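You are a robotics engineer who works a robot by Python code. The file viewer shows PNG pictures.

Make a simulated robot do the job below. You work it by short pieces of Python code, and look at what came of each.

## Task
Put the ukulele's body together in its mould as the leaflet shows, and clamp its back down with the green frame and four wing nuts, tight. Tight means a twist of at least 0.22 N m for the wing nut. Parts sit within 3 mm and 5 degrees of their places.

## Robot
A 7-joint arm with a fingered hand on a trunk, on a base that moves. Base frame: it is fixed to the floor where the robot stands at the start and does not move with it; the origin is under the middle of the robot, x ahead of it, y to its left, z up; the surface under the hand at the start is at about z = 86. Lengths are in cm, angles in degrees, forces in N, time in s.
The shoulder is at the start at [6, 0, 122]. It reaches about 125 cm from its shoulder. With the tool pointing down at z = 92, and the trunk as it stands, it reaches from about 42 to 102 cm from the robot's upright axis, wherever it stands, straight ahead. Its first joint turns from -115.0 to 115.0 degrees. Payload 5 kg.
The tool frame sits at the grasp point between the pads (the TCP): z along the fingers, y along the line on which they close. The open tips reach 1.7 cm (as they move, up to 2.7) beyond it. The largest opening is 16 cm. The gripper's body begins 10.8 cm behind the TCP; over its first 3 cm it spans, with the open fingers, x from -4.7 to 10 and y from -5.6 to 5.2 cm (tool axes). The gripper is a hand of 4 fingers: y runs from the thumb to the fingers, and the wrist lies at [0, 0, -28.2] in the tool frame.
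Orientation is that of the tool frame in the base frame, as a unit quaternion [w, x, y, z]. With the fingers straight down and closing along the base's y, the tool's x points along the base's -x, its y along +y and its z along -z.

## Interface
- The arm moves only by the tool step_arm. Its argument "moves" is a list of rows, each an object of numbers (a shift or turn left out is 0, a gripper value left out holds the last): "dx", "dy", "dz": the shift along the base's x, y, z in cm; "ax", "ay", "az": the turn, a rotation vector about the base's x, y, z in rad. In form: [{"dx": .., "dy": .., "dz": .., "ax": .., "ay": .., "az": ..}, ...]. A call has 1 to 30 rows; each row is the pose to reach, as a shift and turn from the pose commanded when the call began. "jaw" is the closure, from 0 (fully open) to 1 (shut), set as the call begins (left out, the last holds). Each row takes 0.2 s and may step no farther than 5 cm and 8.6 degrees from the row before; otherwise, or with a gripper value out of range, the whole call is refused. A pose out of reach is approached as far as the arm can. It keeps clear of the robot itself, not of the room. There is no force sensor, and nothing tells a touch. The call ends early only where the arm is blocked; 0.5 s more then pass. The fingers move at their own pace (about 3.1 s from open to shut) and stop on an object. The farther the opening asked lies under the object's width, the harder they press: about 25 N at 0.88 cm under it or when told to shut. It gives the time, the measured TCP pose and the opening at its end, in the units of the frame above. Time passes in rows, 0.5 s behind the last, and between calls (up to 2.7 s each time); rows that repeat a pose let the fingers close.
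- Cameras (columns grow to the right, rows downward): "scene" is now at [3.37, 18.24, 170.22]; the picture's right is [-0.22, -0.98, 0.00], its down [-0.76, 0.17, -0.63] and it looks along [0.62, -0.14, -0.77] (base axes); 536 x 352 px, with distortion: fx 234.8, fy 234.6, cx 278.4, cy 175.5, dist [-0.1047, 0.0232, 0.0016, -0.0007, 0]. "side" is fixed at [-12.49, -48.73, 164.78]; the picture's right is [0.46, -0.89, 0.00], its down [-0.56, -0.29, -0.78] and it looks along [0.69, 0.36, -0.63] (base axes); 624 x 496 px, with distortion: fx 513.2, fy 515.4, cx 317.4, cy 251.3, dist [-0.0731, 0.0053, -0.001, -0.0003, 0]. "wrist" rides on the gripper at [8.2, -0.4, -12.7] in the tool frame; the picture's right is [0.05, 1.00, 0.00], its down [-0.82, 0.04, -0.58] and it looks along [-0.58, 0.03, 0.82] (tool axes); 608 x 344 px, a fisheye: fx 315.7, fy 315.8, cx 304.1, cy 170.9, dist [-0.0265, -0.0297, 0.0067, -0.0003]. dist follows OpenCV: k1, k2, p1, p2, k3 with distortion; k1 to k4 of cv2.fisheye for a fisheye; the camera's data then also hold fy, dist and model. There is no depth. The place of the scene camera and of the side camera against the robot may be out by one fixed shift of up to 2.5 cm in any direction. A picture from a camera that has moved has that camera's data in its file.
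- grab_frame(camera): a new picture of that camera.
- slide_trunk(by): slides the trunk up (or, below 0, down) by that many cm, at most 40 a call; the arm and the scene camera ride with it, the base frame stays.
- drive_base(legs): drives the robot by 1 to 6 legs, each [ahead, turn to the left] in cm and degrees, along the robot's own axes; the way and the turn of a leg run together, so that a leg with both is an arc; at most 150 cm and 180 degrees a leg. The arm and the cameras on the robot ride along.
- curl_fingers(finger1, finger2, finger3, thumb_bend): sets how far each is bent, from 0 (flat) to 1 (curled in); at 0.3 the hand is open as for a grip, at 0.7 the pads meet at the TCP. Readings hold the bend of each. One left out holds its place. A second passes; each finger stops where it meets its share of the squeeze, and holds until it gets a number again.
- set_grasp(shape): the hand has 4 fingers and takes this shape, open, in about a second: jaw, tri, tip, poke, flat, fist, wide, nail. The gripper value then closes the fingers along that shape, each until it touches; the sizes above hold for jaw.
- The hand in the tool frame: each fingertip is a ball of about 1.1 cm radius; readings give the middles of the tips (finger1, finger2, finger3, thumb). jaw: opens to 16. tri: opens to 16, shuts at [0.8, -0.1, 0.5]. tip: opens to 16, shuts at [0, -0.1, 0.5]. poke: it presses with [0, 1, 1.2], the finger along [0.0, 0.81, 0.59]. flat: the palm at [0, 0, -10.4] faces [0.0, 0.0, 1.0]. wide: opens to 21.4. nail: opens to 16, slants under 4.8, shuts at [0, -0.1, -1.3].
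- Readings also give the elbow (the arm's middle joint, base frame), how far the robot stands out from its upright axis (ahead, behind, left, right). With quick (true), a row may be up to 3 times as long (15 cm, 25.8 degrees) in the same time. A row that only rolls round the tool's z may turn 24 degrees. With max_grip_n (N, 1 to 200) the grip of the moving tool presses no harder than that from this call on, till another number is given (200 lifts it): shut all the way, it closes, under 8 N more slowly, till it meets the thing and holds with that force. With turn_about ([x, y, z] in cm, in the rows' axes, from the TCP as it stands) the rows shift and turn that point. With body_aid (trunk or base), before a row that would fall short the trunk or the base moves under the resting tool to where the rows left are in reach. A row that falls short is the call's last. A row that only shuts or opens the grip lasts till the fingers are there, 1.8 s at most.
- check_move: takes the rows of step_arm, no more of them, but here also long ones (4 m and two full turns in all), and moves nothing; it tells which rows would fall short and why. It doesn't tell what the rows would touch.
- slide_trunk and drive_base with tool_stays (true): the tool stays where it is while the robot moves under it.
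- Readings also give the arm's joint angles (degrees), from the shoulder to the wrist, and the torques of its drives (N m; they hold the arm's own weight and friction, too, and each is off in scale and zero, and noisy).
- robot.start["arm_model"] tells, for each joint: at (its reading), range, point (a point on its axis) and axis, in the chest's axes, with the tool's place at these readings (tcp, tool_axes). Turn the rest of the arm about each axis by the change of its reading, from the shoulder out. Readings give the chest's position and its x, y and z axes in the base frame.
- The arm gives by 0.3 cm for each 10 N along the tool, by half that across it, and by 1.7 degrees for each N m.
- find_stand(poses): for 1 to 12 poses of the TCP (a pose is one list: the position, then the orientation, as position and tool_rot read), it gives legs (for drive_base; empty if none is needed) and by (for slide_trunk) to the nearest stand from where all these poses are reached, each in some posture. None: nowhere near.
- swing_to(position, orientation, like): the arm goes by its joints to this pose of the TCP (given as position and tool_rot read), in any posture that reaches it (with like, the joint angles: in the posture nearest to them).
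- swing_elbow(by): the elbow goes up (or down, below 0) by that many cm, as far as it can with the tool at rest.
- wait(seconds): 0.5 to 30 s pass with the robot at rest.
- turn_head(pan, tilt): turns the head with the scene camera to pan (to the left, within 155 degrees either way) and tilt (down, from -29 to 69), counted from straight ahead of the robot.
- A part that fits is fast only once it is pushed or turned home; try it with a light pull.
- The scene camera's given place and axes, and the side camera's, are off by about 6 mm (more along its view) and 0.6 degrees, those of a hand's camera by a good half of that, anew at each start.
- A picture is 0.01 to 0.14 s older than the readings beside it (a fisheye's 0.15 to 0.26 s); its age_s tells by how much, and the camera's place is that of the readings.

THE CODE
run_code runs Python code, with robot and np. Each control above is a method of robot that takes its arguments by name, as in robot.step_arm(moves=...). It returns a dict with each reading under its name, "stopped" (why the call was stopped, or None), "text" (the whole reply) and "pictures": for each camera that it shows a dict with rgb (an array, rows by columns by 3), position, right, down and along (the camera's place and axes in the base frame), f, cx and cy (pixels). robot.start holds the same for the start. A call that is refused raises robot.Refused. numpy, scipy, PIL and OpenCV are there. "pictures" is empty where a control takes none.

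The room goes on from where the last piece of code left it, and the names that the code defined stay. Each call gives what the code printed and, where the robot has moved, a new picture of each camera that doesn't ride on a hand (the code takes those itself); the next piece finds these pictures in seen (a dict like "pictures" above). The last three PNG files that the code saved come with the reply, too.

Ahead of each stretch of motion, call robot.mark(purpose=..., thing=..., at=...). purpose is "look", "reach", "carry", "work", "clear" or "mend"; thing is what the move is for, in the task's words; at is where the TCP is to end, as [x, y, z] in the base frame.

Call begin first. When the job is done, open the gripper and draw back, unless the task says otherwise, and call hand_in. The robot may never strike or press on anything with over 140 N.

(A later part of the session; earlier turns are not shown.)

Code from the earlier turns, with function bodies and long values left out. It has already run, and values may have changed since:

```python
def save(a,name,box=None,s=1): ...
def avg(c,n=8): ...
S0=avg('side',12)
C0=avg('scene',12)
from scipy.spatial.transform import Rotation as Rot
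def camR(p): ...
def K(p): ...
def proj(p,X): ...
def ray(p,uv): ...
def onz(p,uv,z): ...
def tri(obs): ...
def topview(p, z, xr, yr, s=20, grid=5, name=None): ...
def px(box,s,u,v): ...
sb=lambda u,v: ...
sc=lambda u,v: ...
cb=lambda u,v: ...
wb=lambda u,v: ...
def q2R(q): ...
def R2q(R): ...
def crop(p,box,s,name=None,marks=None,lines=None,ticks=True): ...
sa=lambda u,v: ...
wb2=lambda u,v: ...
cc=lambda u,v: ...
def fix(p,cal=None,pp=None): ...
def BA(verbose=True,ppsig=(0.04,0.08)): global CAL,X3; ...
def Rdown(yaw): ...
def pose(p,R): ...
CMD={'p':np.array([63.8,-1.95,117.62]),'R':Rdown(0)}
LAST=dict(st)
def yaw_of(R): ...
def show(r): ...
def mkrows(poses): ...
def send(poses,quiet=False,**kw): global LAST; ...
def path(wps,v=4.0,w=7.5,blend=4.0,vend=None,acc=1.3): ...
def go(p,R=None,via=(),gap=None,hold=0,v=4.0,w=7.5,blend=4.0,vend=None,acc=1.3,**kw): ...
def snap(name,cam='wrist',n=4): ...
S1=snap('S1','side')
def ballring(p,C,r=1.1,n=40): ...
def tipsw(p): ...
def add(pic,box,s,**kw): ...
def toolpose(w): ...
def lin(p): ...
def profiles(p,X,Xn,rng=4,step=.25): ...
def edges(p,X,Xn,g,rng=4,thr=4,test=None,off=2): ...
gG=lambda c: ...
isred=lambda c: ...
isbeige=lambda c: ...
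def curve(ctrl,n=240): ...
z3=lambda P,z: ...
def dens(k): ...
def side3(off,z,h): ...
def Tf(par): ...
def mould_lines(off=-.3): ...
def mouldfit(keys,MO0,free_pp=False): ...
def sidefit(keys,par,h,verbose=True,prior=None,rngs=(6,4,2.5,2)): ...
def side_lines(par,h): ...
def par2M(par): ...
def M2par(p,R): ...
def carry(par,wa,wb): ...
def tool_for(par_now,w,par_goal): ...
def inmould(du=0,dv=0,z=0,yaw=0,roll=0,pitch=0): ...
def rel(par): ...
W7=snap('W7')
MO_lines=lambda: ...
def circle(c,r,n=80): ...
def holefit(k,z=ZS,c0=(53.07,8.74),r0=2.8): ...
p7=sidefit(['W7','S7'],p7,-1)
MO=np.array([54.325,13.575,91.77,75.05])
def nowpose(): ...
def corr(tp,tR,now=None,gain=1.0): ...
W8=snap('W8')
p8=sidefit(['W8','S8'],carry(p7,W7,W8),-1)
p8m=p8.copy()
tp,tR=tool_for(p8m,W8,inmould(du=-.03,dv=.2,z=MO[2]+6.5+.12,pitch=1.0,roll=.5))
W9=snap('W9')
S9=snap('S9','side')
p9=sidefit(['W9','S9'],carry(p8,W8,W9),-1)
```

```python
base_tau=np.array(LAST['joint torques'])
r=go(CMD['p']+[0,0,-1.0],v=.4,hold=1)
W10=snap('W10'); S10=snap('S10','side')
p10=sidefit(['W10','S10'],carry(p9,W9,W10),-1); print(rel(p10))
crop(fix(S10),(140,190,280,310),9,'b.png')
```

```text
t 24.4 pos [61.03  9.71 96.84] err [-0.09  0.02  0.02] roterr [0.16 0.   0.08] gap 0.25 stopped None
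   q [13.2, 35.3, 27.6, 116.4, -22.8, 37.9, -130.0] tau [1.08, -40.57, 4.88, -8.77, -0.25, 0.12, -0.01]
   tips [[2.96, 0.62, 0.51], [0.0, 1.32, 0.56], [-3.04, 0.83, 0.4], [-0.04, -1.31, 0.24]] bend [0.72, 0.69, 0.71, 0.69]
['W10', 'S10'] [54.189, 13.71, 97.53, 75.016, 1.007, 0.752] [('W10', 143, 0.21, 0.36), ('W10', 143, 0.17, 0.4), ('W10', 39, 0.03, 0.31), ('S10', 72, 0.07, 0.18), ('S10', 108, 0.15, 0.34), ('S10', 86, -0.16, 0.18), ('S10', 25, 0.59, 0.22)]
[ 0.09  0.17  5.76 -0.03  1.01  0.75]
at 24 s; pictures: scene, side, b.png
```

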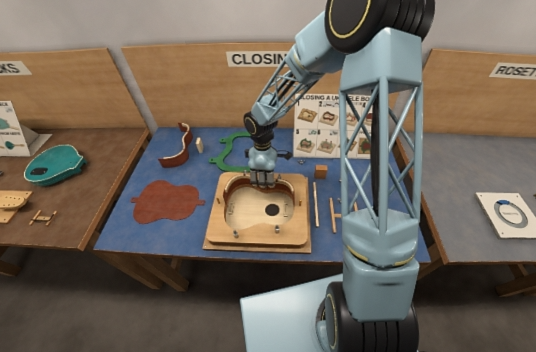

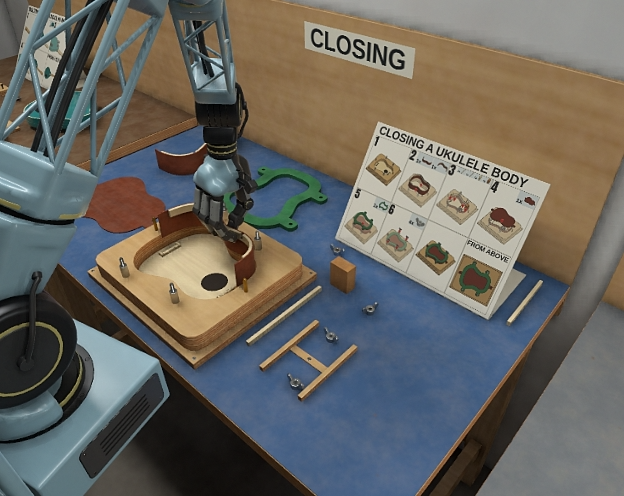

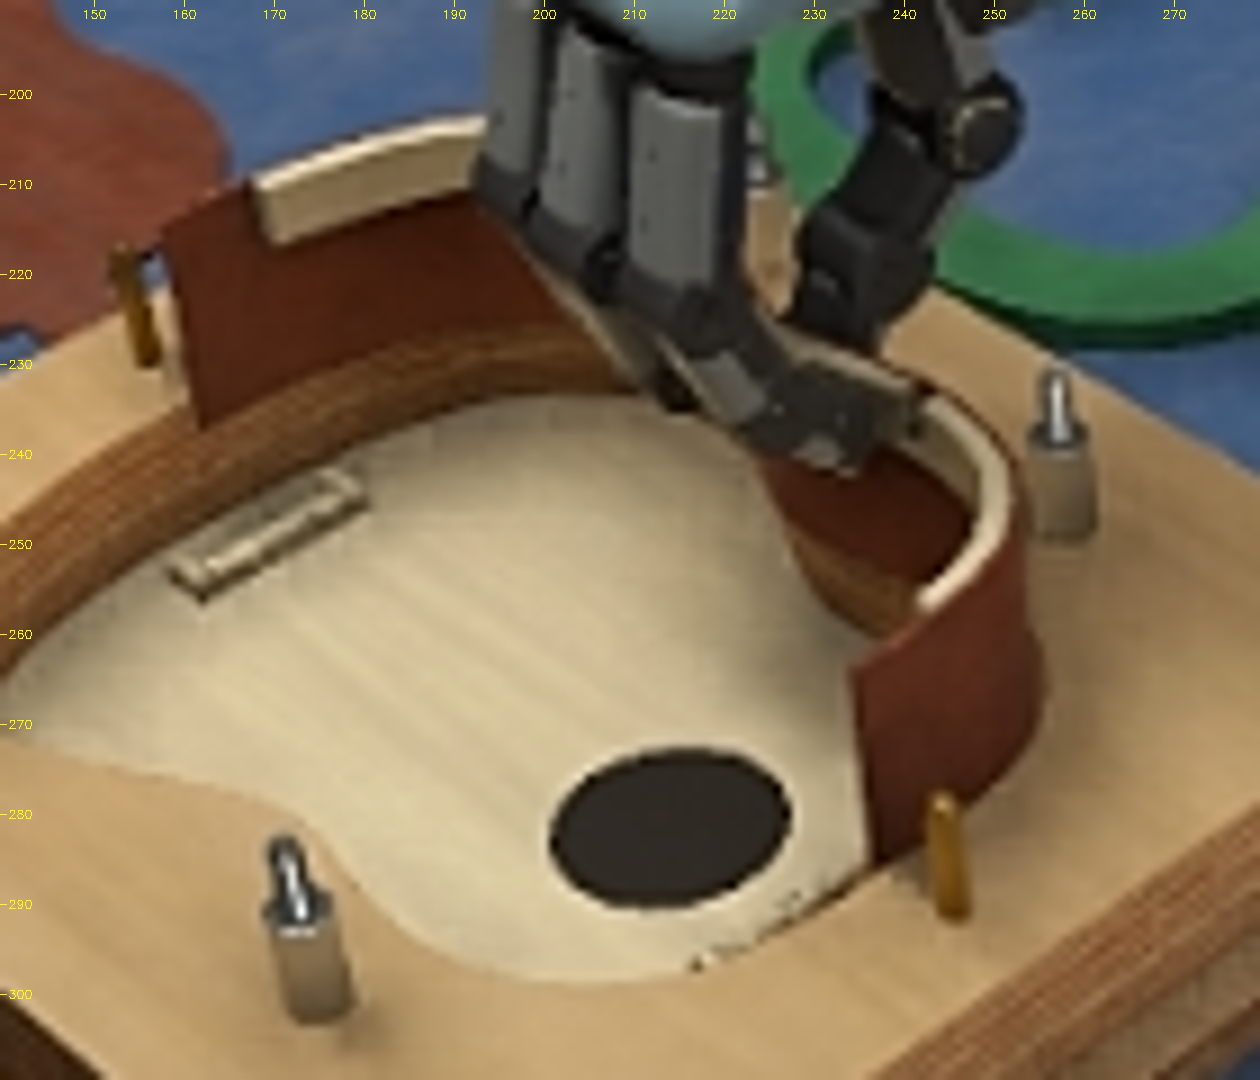

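```python
tp,tR=tool_for(p10,W10,inmould(du=0.02,dv=.0,z=87.77+6.5,pitch=0.1,roll=.4))
c1,cR=corr(tp,tR); print(c1-CMD['p'])
out=Tf(np.r_[0,0,0,MO[3]])(np.array([0,-1.,0]))
r=go(c1+out*.12+[0,0,-.1],cR,via=[(c1+[0,0,.7]-out*.08,cR)],v=1.0,vend=.2,blend=.5,hold=2)
W11=snap('W11'); S11=snap('S11','side')
p11=sidefit(['W11','S11'],carry(p10,W10,W11),-1); print(rel(p11))
crop(fix(S11),(140,190,280,310),9,'b.png',lines=side_lines(inmould(z=94.27),-1))
```

```text
[ 0.15 -0.1  -3.2 ]
t 26.3 pos [61.41  9.61 93.69] err [0.02 0.05 0.17] roterr [-0.02  0.13 -0.07] gap 0.22 stopped None
   q [12.0, 38.0, 25.9, 116.6, -24.8, 34.3, -128.6] tau [0.51, -39.01, 4.19, -9.54, -0.27, -0.57, -0.02]
   tips [[2.96, 0.62, 0.51], [0.0, 1.32, 0.56], [-3.04, 0.83, 0.4], [-0.04, -1.31, 0.24]] bend [0.72, 0.69, 0.71, 0.69]
['W11', 'S11'] [54.208, 13.545, 94.552, 74.692, 0.508, -0.099] [('W11', 145, 0.16, 0.45), ('W11', 141, 0.13, 0.44), ('W11', 41, 0.29, 0.17), ('S11', 111, -0.02, 0.41), ('S11', 120, 0.12, 0.51), ('S11', 97, -0.17, 0.19), ('S11', 2, 0.79, 0.0)]
[-0.06  0.11  2.78 -0.36  0.51 -0.1 ]
at 26 s; pictures: scene, side, b.png
```

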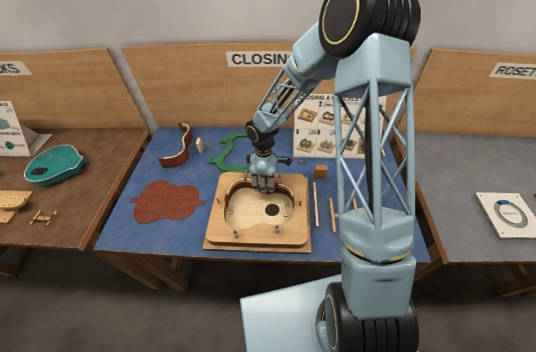

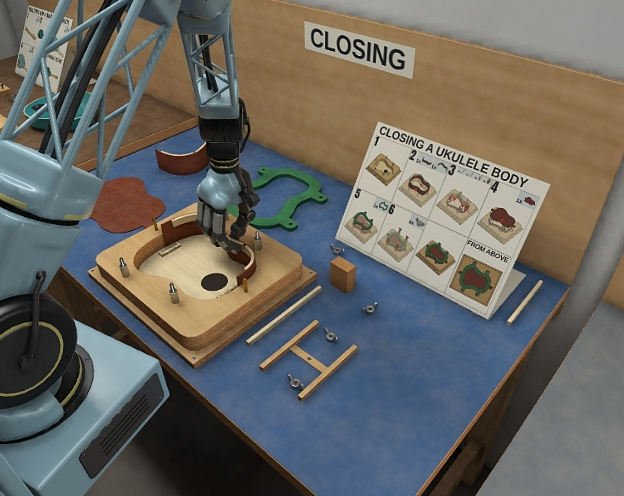

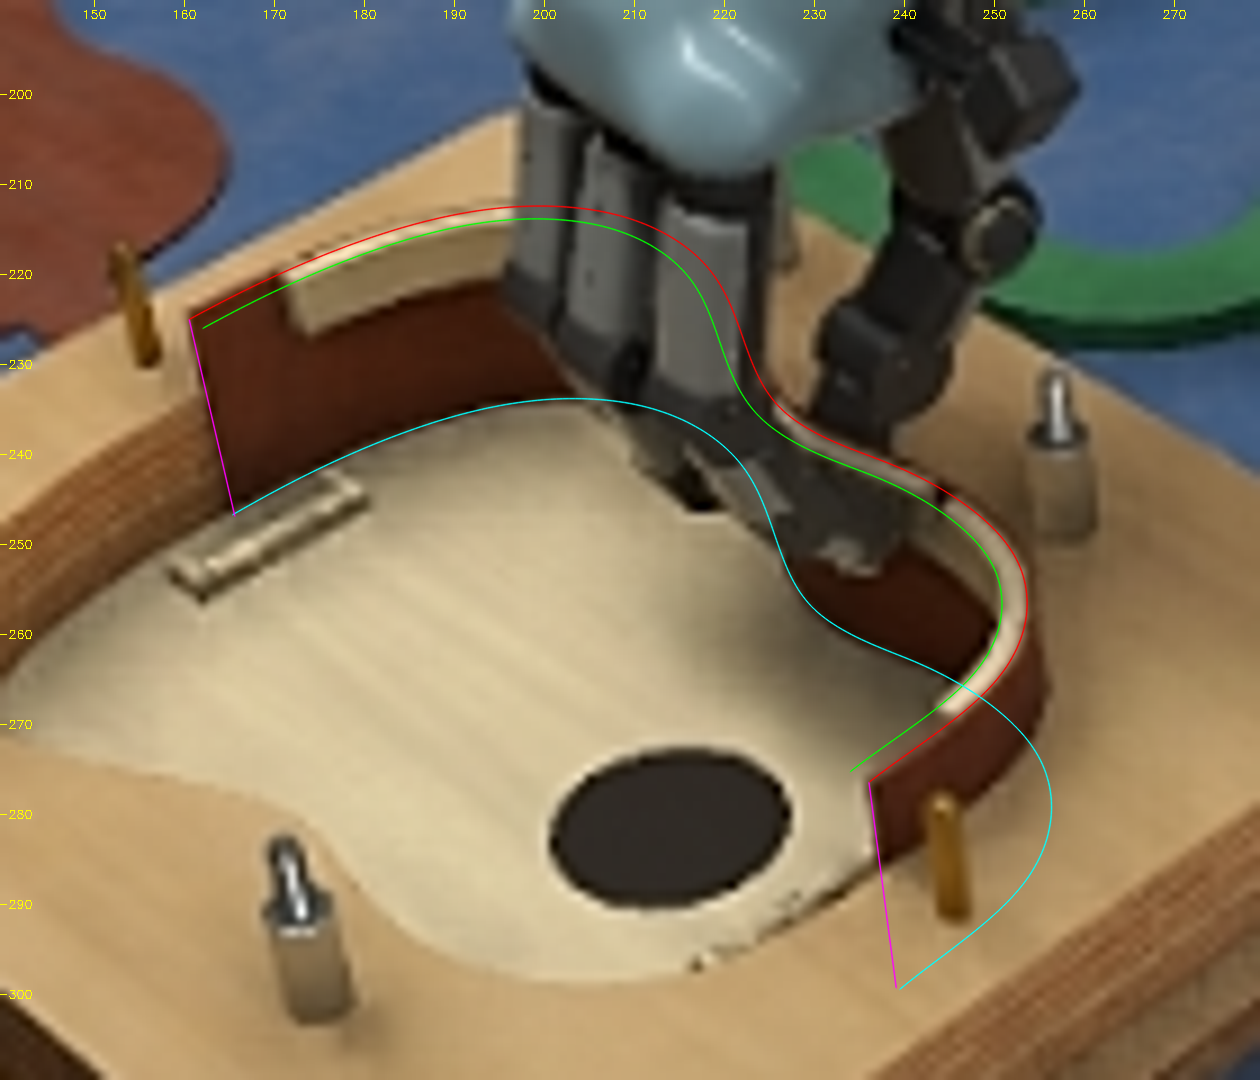

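```python
robot.mark(purpose='work',thing='right-hand side of the body',at=list(map(float,CMD['p']+out*.12+[0,0,-.1])))
r=go(CMD['p']+out*.12+[0,0,-.1],v=.2,hold=0)
robot.mark(purpose='clear',thing='right-hand side of the body',at=[66,16,104])
r=send([(CMD['p']+[0,0,.1],CMD['R']),(CMD['p']+[0,0,.2]-out*.1,CMD['R'])],jaw=1-3.6/16)
go([64,14,106],Rdown(55),via=[(CMD['p']+[0,0,6],CMD['R'])],blend=2.5,hold=2)
W12=snap('W12'); S12=snap('S12','side')
p12=sidefit(['W12','S12'],inmould(z=94.35),-1); print(rel(p12))
crop(fix(S12),(140,190,280,310),9,'b.png',lines=side_lines(inmould(z=94.27),-1))
crop(fix(W12),(0,0,608,344),2.3,'a.png',lines=side_lines(inmould(z=94.27),-1))
```

```text
t 27.0 pos [61.47  9.69 93.66] err [-0.03  0.16  0.24] roterr [ 0.14  0.1  -0.07] gap 0.22 stopped None
   q [12.1, 38.1, 25.9, 116.5, -24.8, 34.4, -128.7] tau [0.85, -37.04, 3.14, -8.79, -0.46, -0.63, -0.08]
   tips [[2.96, 0.62, 0.51], [0.02, 1.48, 0.57], [-3.04, 0.92, 0.55], [-0.03, -1.22, 0.29]] bend [0.71, 0.69, 0.71, 0.69]
t 27.9 pos [61.47  9.69 93.61] err [ 0.06  0.14 -0.01] roterr [-0.01  0.13  0.03] gap 0.95 stopped None
   q [12.1, 38.1, 25.9, 116.6, -24.9, 34.3, -128.7] tau [0.75, -39.55, 5.97, -9.62, -0.02, -0.1, -0.03]
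   tips [[3.0, 0.96, 0.42], [0.02, 1.64, 0.65], [-2.97, 1.24, 0.54], [0.05, -1.44, 0.29]] bend [0.7, 0.67, 0.7, 0.68]
t 29.9 pos [ 63.99  14.27 106.07] err [-0.01  0.27  0.07] roterr [0.15 0.21 0.03] gap 3.65 stopped None
   q [8.8, 28.0, 27.8, 111.9, -17.9, 44.5, -115.8] tau [0.53, -37.17, 5.89, -11.77, -0.04, -0.1, -0.08]
   tips [[3.07, 2.88, 0.62], [0.04, 2.8, 0.67], [-3.0, 2.8, 0.59], [-0.02, -3.09, 0.37]] bend [0.61, 0.61, 0.61, 0.61]
['W12', 'S12'] [54.312, 13.628, 94.147, 74.34, -0.288, 0.202] [('W12', 87, 0.04, 0.29), ('W12', 71, 0.07, 0.31), ('W12', 53, 0.3, 0.22), ('S12', 171, -0.06, 0.14), ('S12', 174, 0.09, 0.29), ('S12', 127, 0.11, 0.1)]
[ 0.05  0.03  2.38 -0.71 -0.29  0.2 ]
at 30 s; pictures: scene, side, b.png, a.png
```

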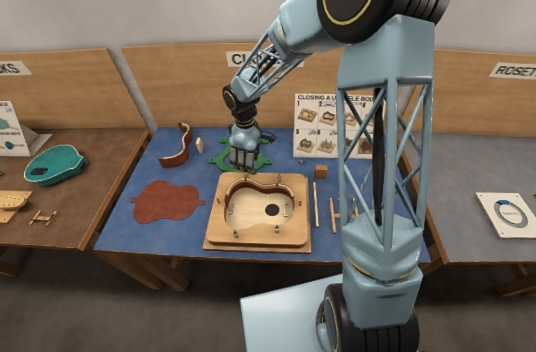

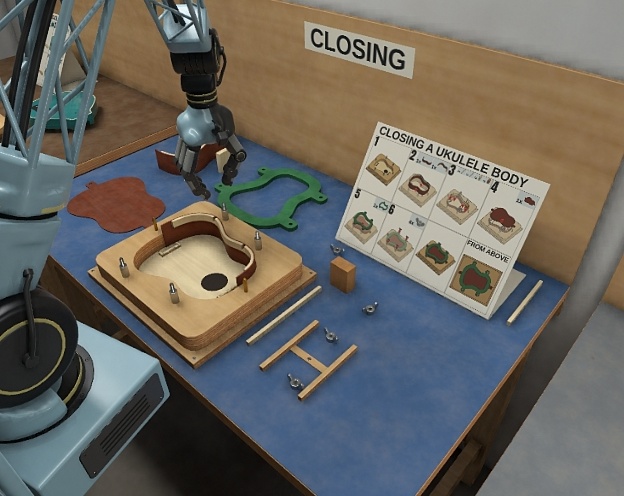

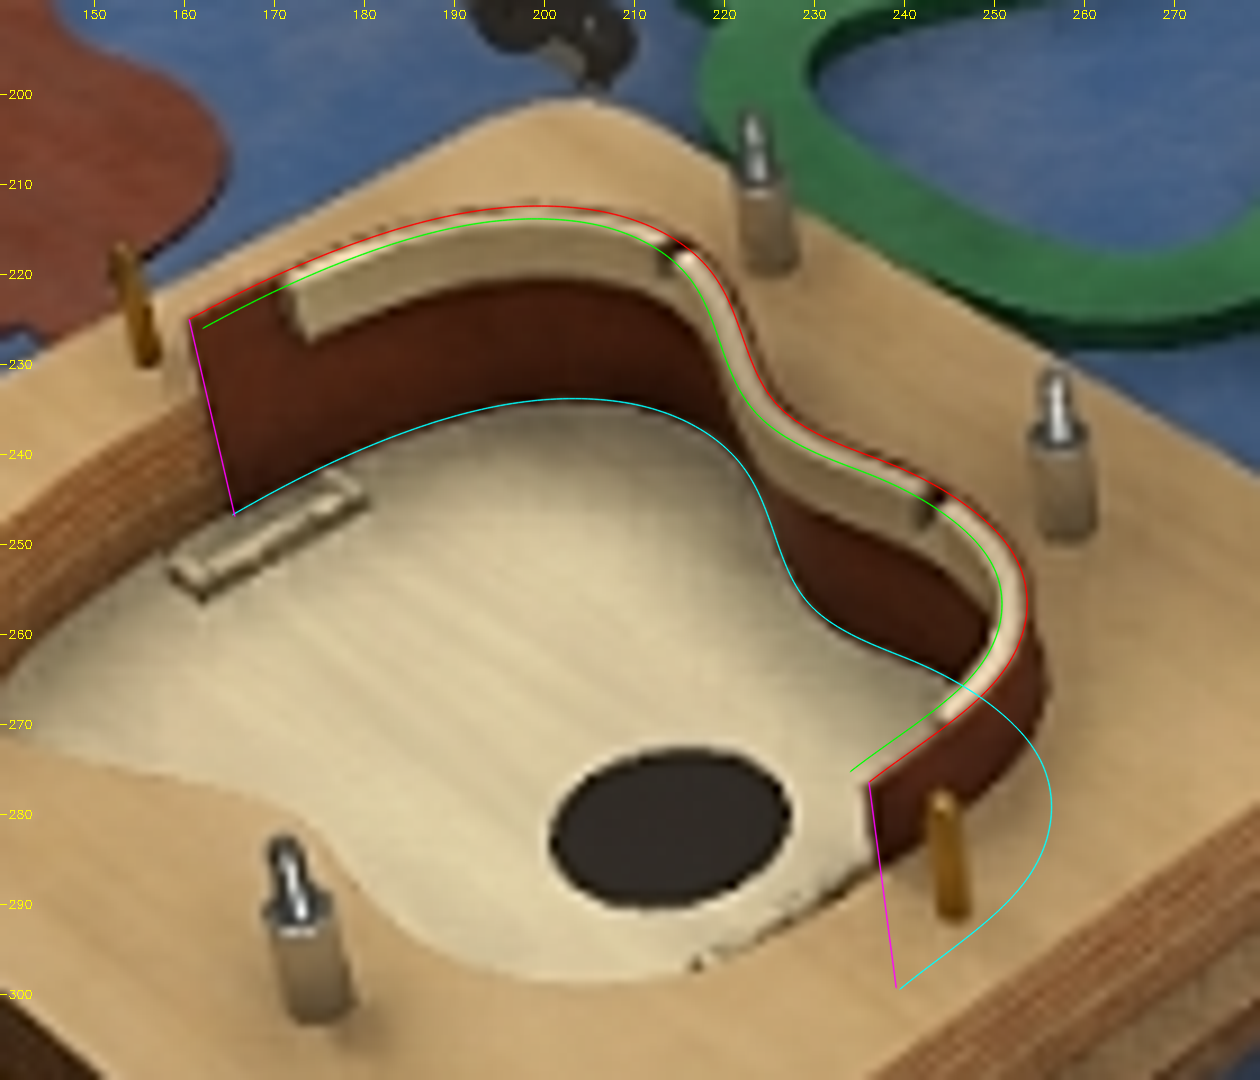

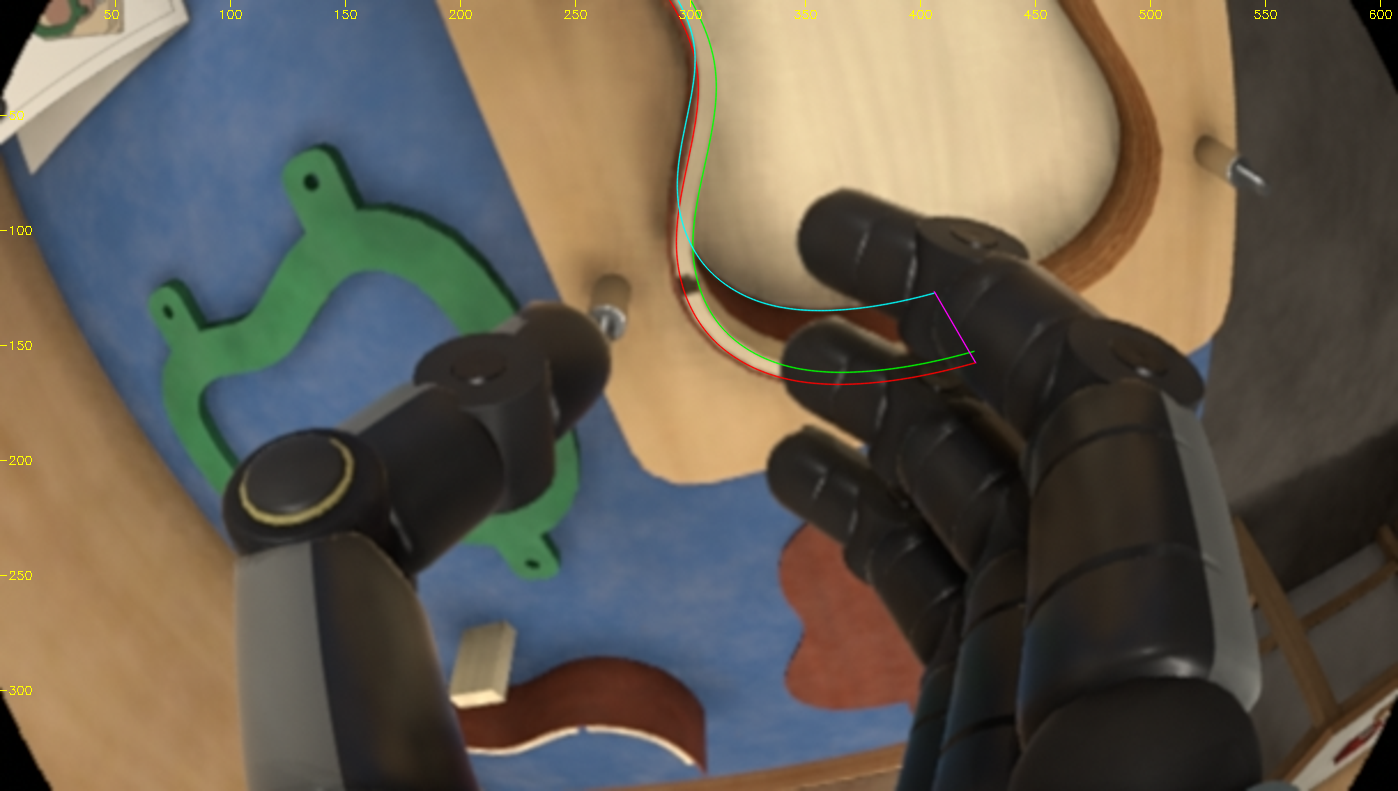

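```python
fc=fix(C0); fs=fix(S0)
print('left leg foot',onz(fc,(183,291),0),onz(fc,(172,290),0),onz(fc,(188,283),0),' FL corner',onz(fc,(94,249),86))
print('front edge',onz(fs,(200,408),86),onz(fs,(287,493),86),'right edge',onz(fs,(437,470),86),onz(fs,(560,303),86))
S12f=fix(S12)
pL=sidefit(['S1','C0','W12'],[101.9,51.9,92.55,162.6,0,0],1,prior=[3,3,.01,10,.01,.01])
crop(fix(W12),(170,250,340,344),7,'a.png',lines=side_lines(pL,1))
crop(fix(S1),(145,110,255,185),10,'b.png',lines=side_lines(pL,1))
crop(S0,(400,380,624,496),5,'c.png')
print(Tf(pL)(np.array([-2.1,7.55,0])))
```

```text
left leg foot [54.32 73.6   0.  ] [56.47 81.28  0.  ] [59.11 70.07  0.  ]  FL corner [51.49 80.62 86.  ]
front edge [25.92 -7.41 86.  ] [ 19.57 -28.81  86.  ] right edge [ 33.74 -48.56  86.  ] [ 83.07 -61.71  86.  ]
['S1', 'C0', 'W12'] [102.446, 52.405, 92.551, 163.406, 0.001, -0.003] [('S1', 86, 0.19, 0.6), ('S1', 180, -0.03, 0.31), ('S1', 165, -0.28, 0.14), ('C0', 177, 0.54, 0.36), ('C0', 176, 0.28, 0.34), ('C0', 19, -0.25, 0.16), ('C0', 147, -0.22, 0.08), ('W12', 129, 0.06, 0.21), ('W12', 131, 0.96, 0.2), ('W12', 141, 0.25, 0.19)]
[102.3   44.57  92.55]
at 30 s; pictures: a.png, b.png, c.png
```

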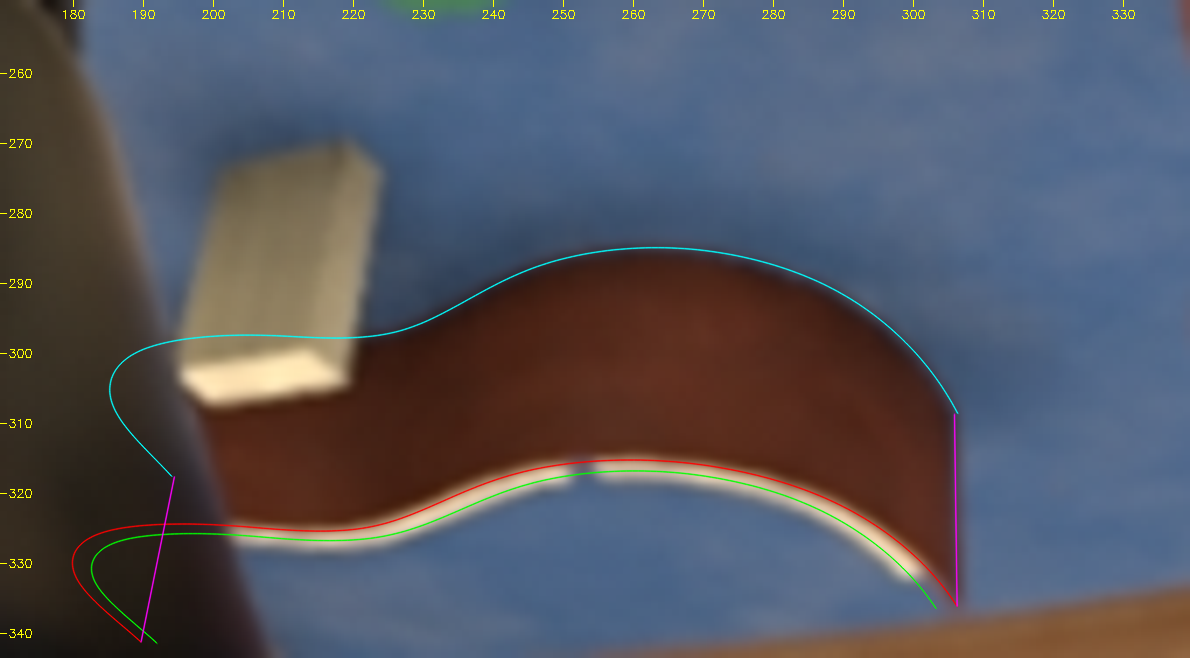

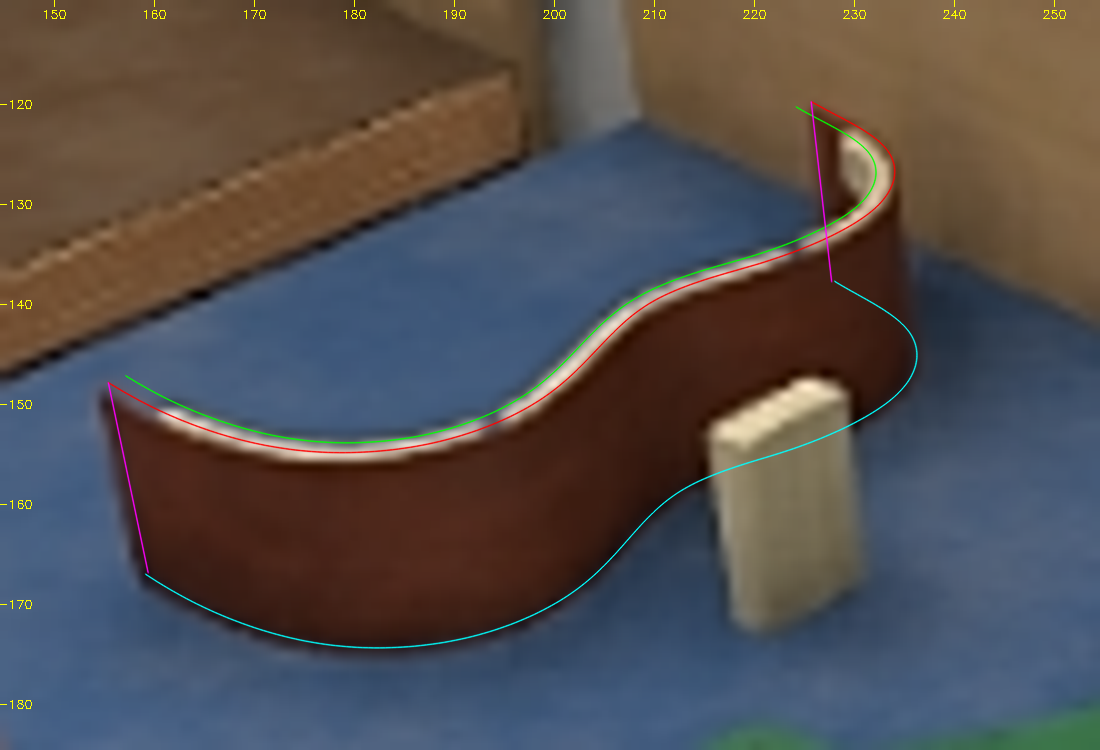

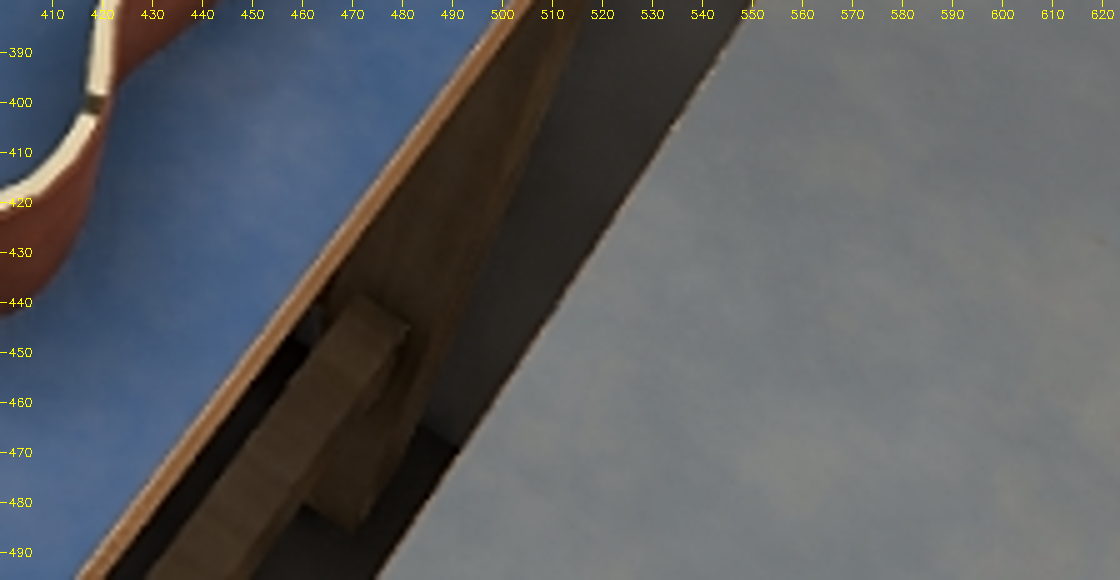

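```python
robot.mark(purpose='reach',thing='left-hand side of the body',at=[102.3,44.6,92.0])
def resync(r):
    global LAST
    LAST=r; p,R=nowpose()
    CMD['p']=(p+np.array(r['position']))/2; CMD['R']=Rot.from_matrix(np.array([R,q2R(r['tool_rot'])])).mean().as_matrix()
r=robot.drive_base(legs=[[15,12]]); print(r['text'])
resync(r); print(CMD, yaw_of(CMD['R']))
```

```text
t: 31.6
position: [74.76, 29.09, 105.97]
tool_rot: [-0.001, -0.554, 0.832, 0.002]
finger_gap: 3.65
shape: jaw
bend: [0.61, 0.61, 0.61, 0.61]
fingertips: [[3.07, 2.88, 0.62], [0.04, 2.8, 0.67], [-3.0, 2.8, 0.59], [-0.02, -3.09, 0.37]]
joint angles: [8.8, 28.0, 27.8, 112.0, -18.0, 44.4, -115.7]
joint torques: [0.65, -38.23, 5.24, -12.72, 0.04, 0.12, 0.02]
elbow: [47.69, 6.56, 164.38]
trunk travel left (down, up): [-57.5, 41.5]
robot x, y, heading: [14.9, 1.54, 12.3]
stands out: [71.7, 31.0, 35.0, 35.0]
chest position: [15.21, 1.7, 122.08]
chest axes: [[0.977, 0.2131, -0.0004], [-0.2131, 0.977, -0.0002], [0.0004, 0.0002, 1.0]]
head pan, tilt: [-12.6, 50.7]
{'p': array([ 74.81,  29.1 , 105.99]), 'R': array([[-0.39, -0.92, -0.  ],
       [-0.92,  0.39,  0.  ],
       [-0.  ,  0.  , -1.  ]])} 67.28778100136059
at 32 s; pictures: scene, side
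```

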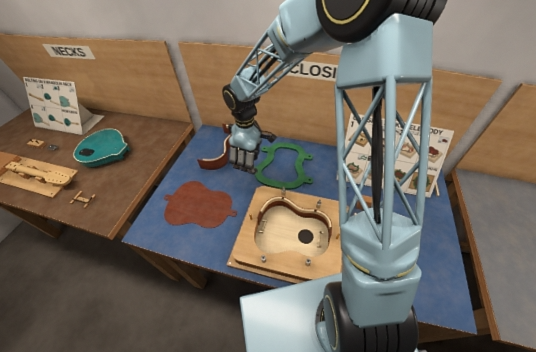

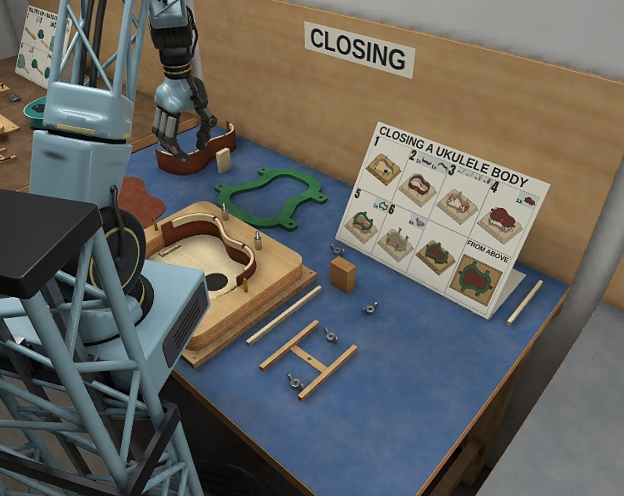

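```python
g=Tf(pL)(np.array([-1.9,7.55,0])); print(g)
tgt=path([(np.array([g[0],g[1],96]),Rdown(-13))])[-1]
print(robot.check_move(moves=mkrows([tgt,(np.array([g[0],g[1],92]),Rdown(-13))]))['text'])
go([g[0],g[1],96],Rdown(-13),via=[([g[0]-3,g[1]-1.5,101],Rdown(-8))],hold=2,gap=4.0)
W13=snap('W13'); S13=snap('S13','side')
p13=sidefit(['W13','S13'],pL,1,prior=[3,3,.01,10,.01,.01])
crop(fix(W13),(0,0,608,344),2.3,'a.png',lines=side_lines(p13,1))
print(Tf(p13)(np.array([-1.9,7.55,0])))
```

```text
[102.11  44.63  92.55]
every row is in reach
fingertips at the last pose, as now bent (base frame): [[99.7, 48.0, 91.4], [102.6, 47.3, 91.3], [105.5, 46.6, 91.4], [101.3, 41.5, 91.6]]
t 35.3 pos [101.82  44.5   95.95] err [-0.29 -0.13 -0.05] roterr [-0.11  0.01 -0.21] gap 3.99 stopped None
   q [-12.3, 65.3, 6.6, 49.1, -6.7, 66.0, -46.7] tau [1.91, -63.57, 2.7, -16.86, -0.04, 0.0, 0.0]
   tips [[3.0, 3.01, 0.72], [0.01, 3.05, 0.61], [-3.0, 3.03, 0.62], [0.0, -3.29, 0.37]] bend [0.6, 0.6, 0.6, 0.6]
['W13', 'S13'] [102.385, 52.386, 92.542, 162.888, 0.0, 0.0] [('W13', 118, 0.27, 0.32), ('W13', 115, 0.21, 0.29), ('W13', 8, -0.06, 0.3), ('S13', 89, 0.12, 0.5), ('S13', 167, 0.04, 0.29), ('S13', 164, -0.24, 0.15)]
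[101.98  44.61  92.54]
at 35 s; pictures: scene, side, a.png
```

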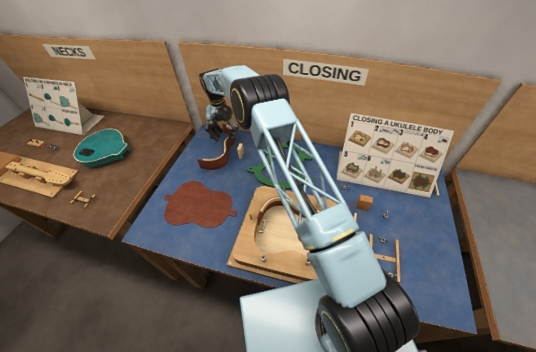

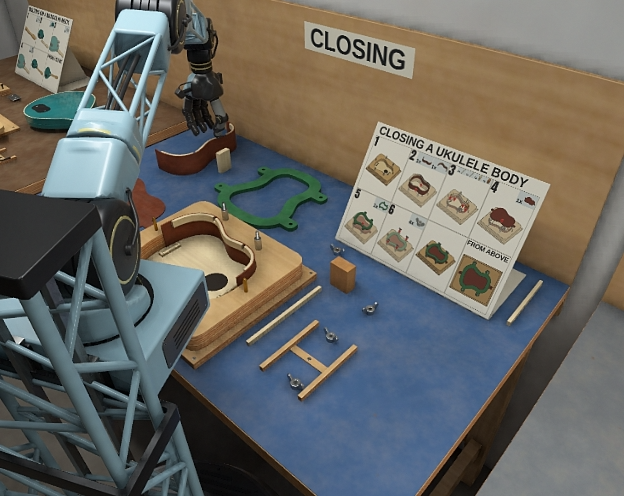

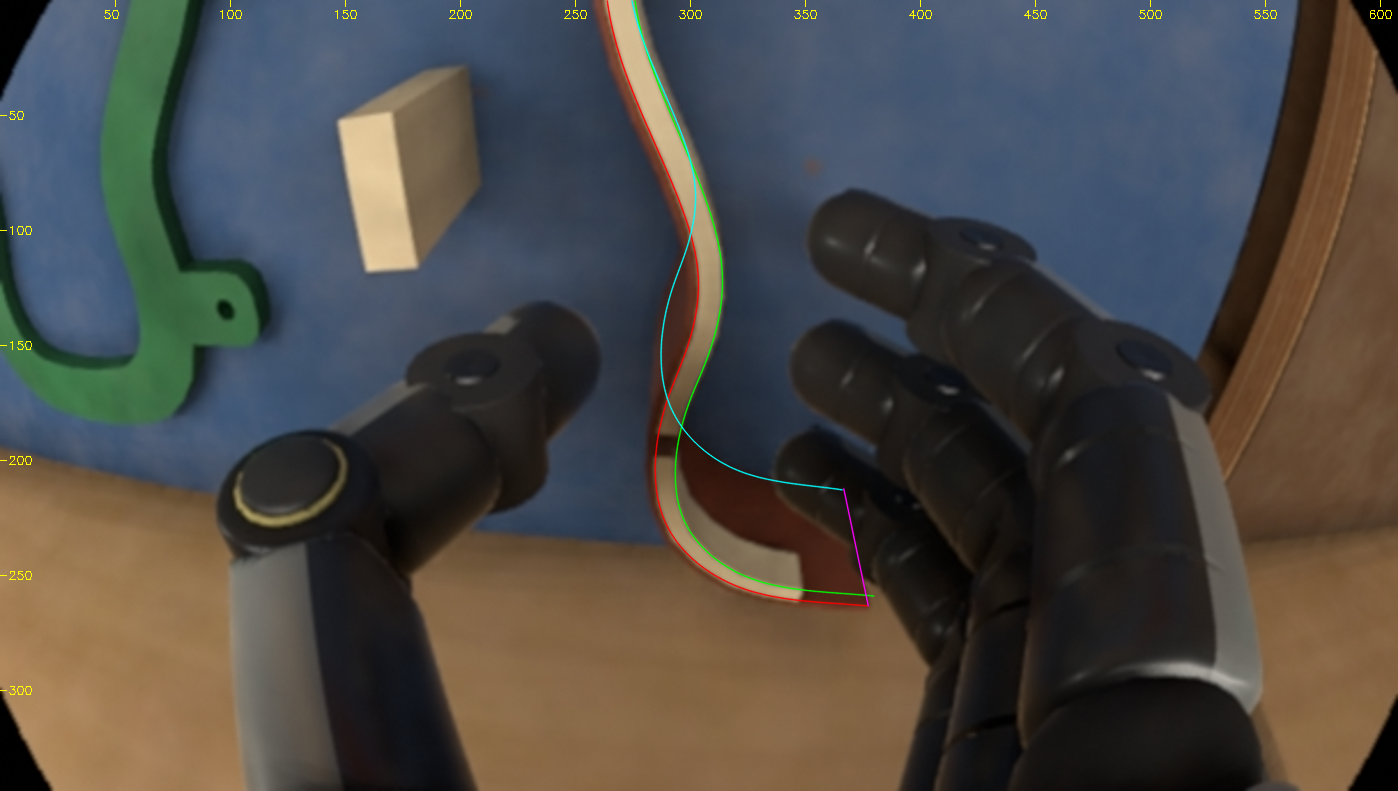

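```python
r=go([102.15,44.7,92.0],Rdown(-13.2),v=1.8,vend=.5)
W14=snap('W14'); p14=sidefit(['W14'],p13,1,prior=[3,3,.01,10,.01,.01]); 
f=fix(W14); T=Tf(p14); top=T(side3(.3,0,1))[90:170]; uv=proj(f,top); uv=uv[(uv[:,1]>2)]
val=np.array([W14['rgb'][int(v),int(u)] for u,v in uv]); frac=isbeige(val.astype(float)).mean(); print('on lining',frac)
if abs(r['position'][2]-CMD['p'][2])<0.3 and frac>.75 and np.linalg.norm(p14[:2]-p13[:2])<.5:
    r=send([(CMD['p'],CMD['R'])]*2,jaw=1.0,max_grip_n=20)
W14=snap('W14')
crop(fix(W14),(0,0,608,344),2.3,'a.png',lines=side_lines(p14,1))
```

```text
t 36.6 pos [101.83  44.59  91.81] err [-0.32 -0.11 -0.19] roterr [-0.11  0.01  0.11] gap 3.99 stopped None
   q [-12.4, 67.9, 6.5, 48.8, -6.9, 63.6, -46.7] tau [0.06, -65.02, 2.23, -15.12, -0.06, -0.07, 0.0]
   tips [[3.0, 3.01, 0.72], [0.01, 3.05, 0.61], [-3.0, 3.03, 0.62], [0.0, -3.29, 0.37]] bend [0.6, 0.6, 0.6, 0.6]
['W14'] [102.138, 52.491, 92.482, 163.212, -0.0, -0.002] [('W14', 111, 0.14, 0.34), ('W14', 109, 0.28, 0.43), ('W14', 33, 0.03, 0.23)]
on lining 0.8205128205128205
t 38.7 pos [101.85  44.62  91.82] err [-0.3  -0.08 -0.18] roterr [-0.11  0.01 -0.01] gap 0.2 stopped None
   q [-12.4, 67.9, 6.5, 48.9, -6.8, 63.5, -46.7] tau [0.6, -65.01, 2.21, -16.11, 0.03, 0.0, -0.1]
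   tips [[3.04, 0.63, 0.48], [0.0, 1.17, 0.73], [-2.94, 0.61, 0.38], [-0.05, -1.43, 0.34]] bend [0.72, 0.69, 0.72, 0.68]
at 39 s; pictures: scene, side, a.png
```

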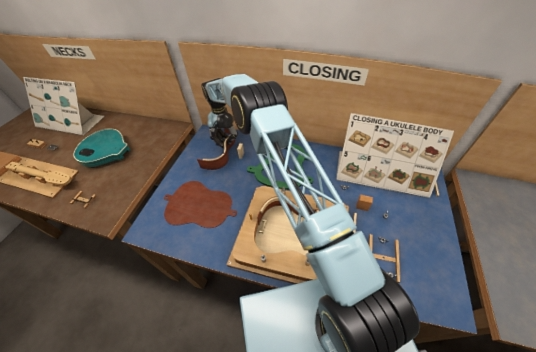

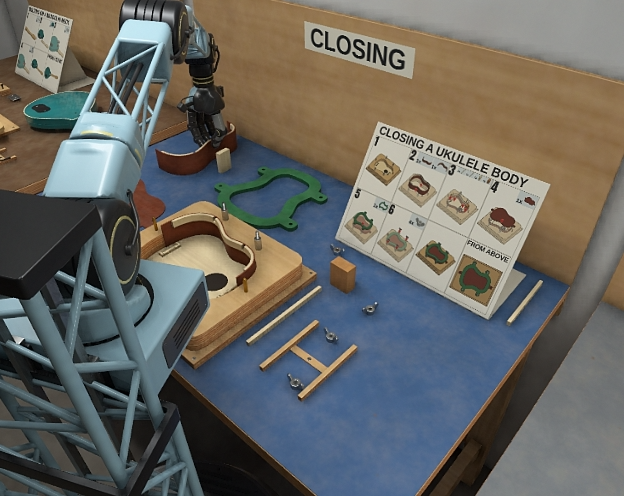

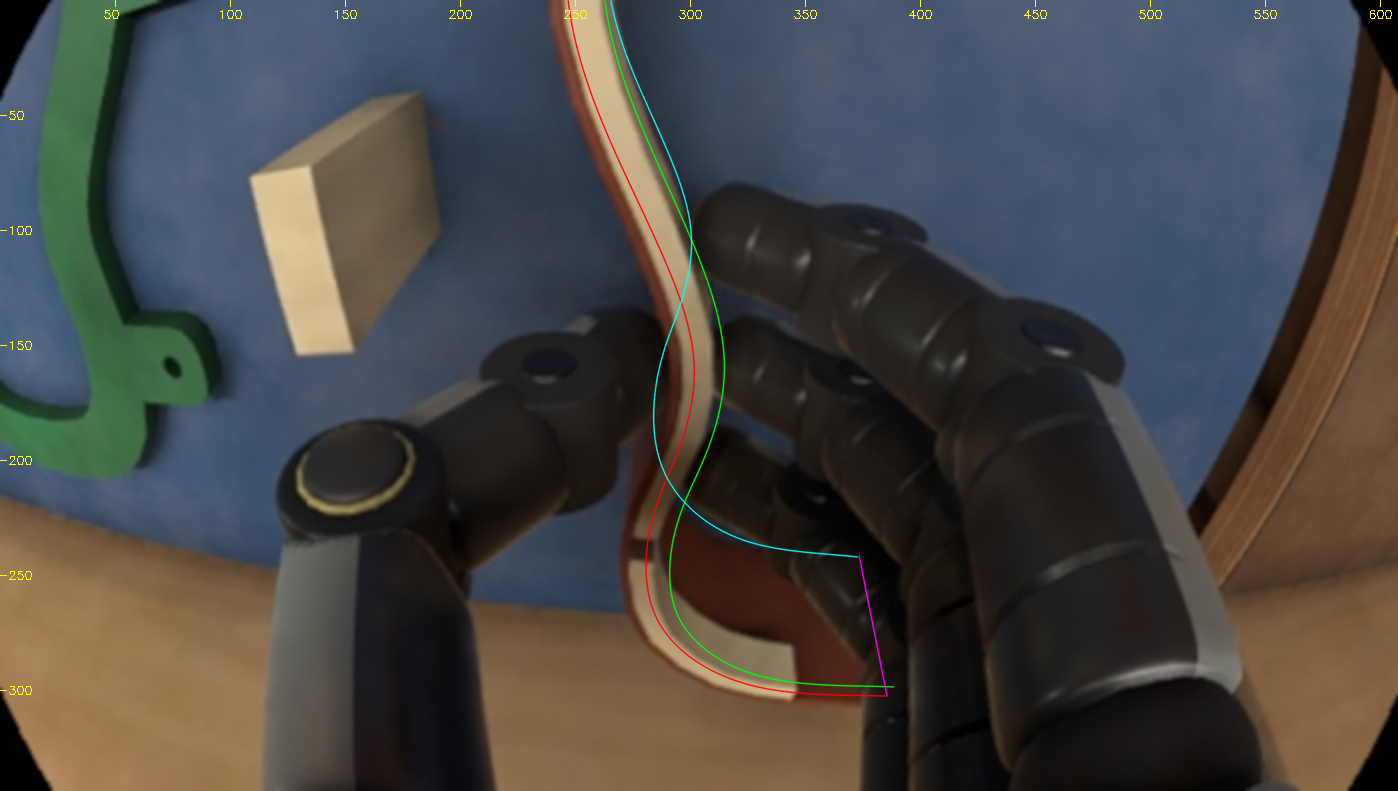

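```python
robot.mark(purpose='carry',thing='left-hand side of the body',at=[47,13.7,93.6])
go([84,37,106],Rdown(-35),via=[([101.6,44.7,100],Rdown(-13.2)),([98,43.5,104],Rdown(-14))],blend=3)
r=robot.drive_base(legs=[[-9.5,-7.6]]); print(r['text'])
resync(r)
W15=snap('W15'); S15=snap('S15','side')
g=carry(p14,W14,W15)
p15=sidefit(['W15','S15'],g,1,rngs=(10,8,6,4,2.5,2)); print(g)
crop(fix(W15),(0,0,608,344),2.3,'a.png',lines=side_lines(p15,1))
```

```text
t 41.4 pos [ 83.73  36.91 105.96] err [-0.27 -0.09 -0.04] roterr [ 0.11 -0.03  0.2 ] gap 0.2 stopped None
   q [-13.9, 36.2, 3.0, 93.0, -2.1, 50.9, -25.2] tau [0.35, -48.15, 1.93, -15.33, 0.13, 0.0, -0.04]
   tips [[3.04, 0.63, 0.48], [0.0, 1.17, 0.73], [-2.94, 0.61, 0.38], [0.07, -1.44, 0.26]] bend [0.72, 0.69, 0.72, 0.68]
t: 43.1
position: [78.58, 26.13, 105.93]
tool_rot: [-0.002, 0.362, 0.932, 0.001]
finger_gap: 0.25
shape: jaw
bend: [0.72, 0.69, 0.72, 0.68]
fingertips: [[3.04, 0.63, 0.48], [0.01, 1.14, 0.71], [-2.94, 0.61, 0.38], [0.07, -1.44, 0.26]]
joint angles: [-13.9, 36.3, 3.0, 92.8, -2.1, 51.0, -25.2]
joint torques: [0.11, -48.53, 1.94, -14.93, 0.06, -0.07, 0.0]
elbow: [42.64, 11.42, 159.63]
trunk travel left (down, up): [-57.5, 41.5]
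robot x, y, heading: [5.61, 0.1, 4.5]
stands out: [82.1, 31.0, 35.0, 35.0]
chest position: [5.78, 0.18, 121.95]
chest axes: [[0.9966, 0.0825, 0.0], [-0.0825, 0.9966, -0.0001], [0.0, 0.0001, 1.0]]
head pan, tilt: [-12.6, 50.7]
['W15', 'S15'] [82.791, 32.698, 105.627, 133.692, 6.008, 0.406] [('W15', 116, 0.2, 0.28), ('W15', 113, 0.19, 0.37), ('W15', 22, 0.03, 0.28), ('W15', 5, -0.17, 0.14), ('S15', 113, 0.21, 0.28), ('S15', 166, 0.18, 0.13), ('S15', 178, -0.08, 0.11)]
[ 82.7   32.87 106.36 134.06   0.    -0.26]
at 43 s; pictures: scene, side, a.png
```

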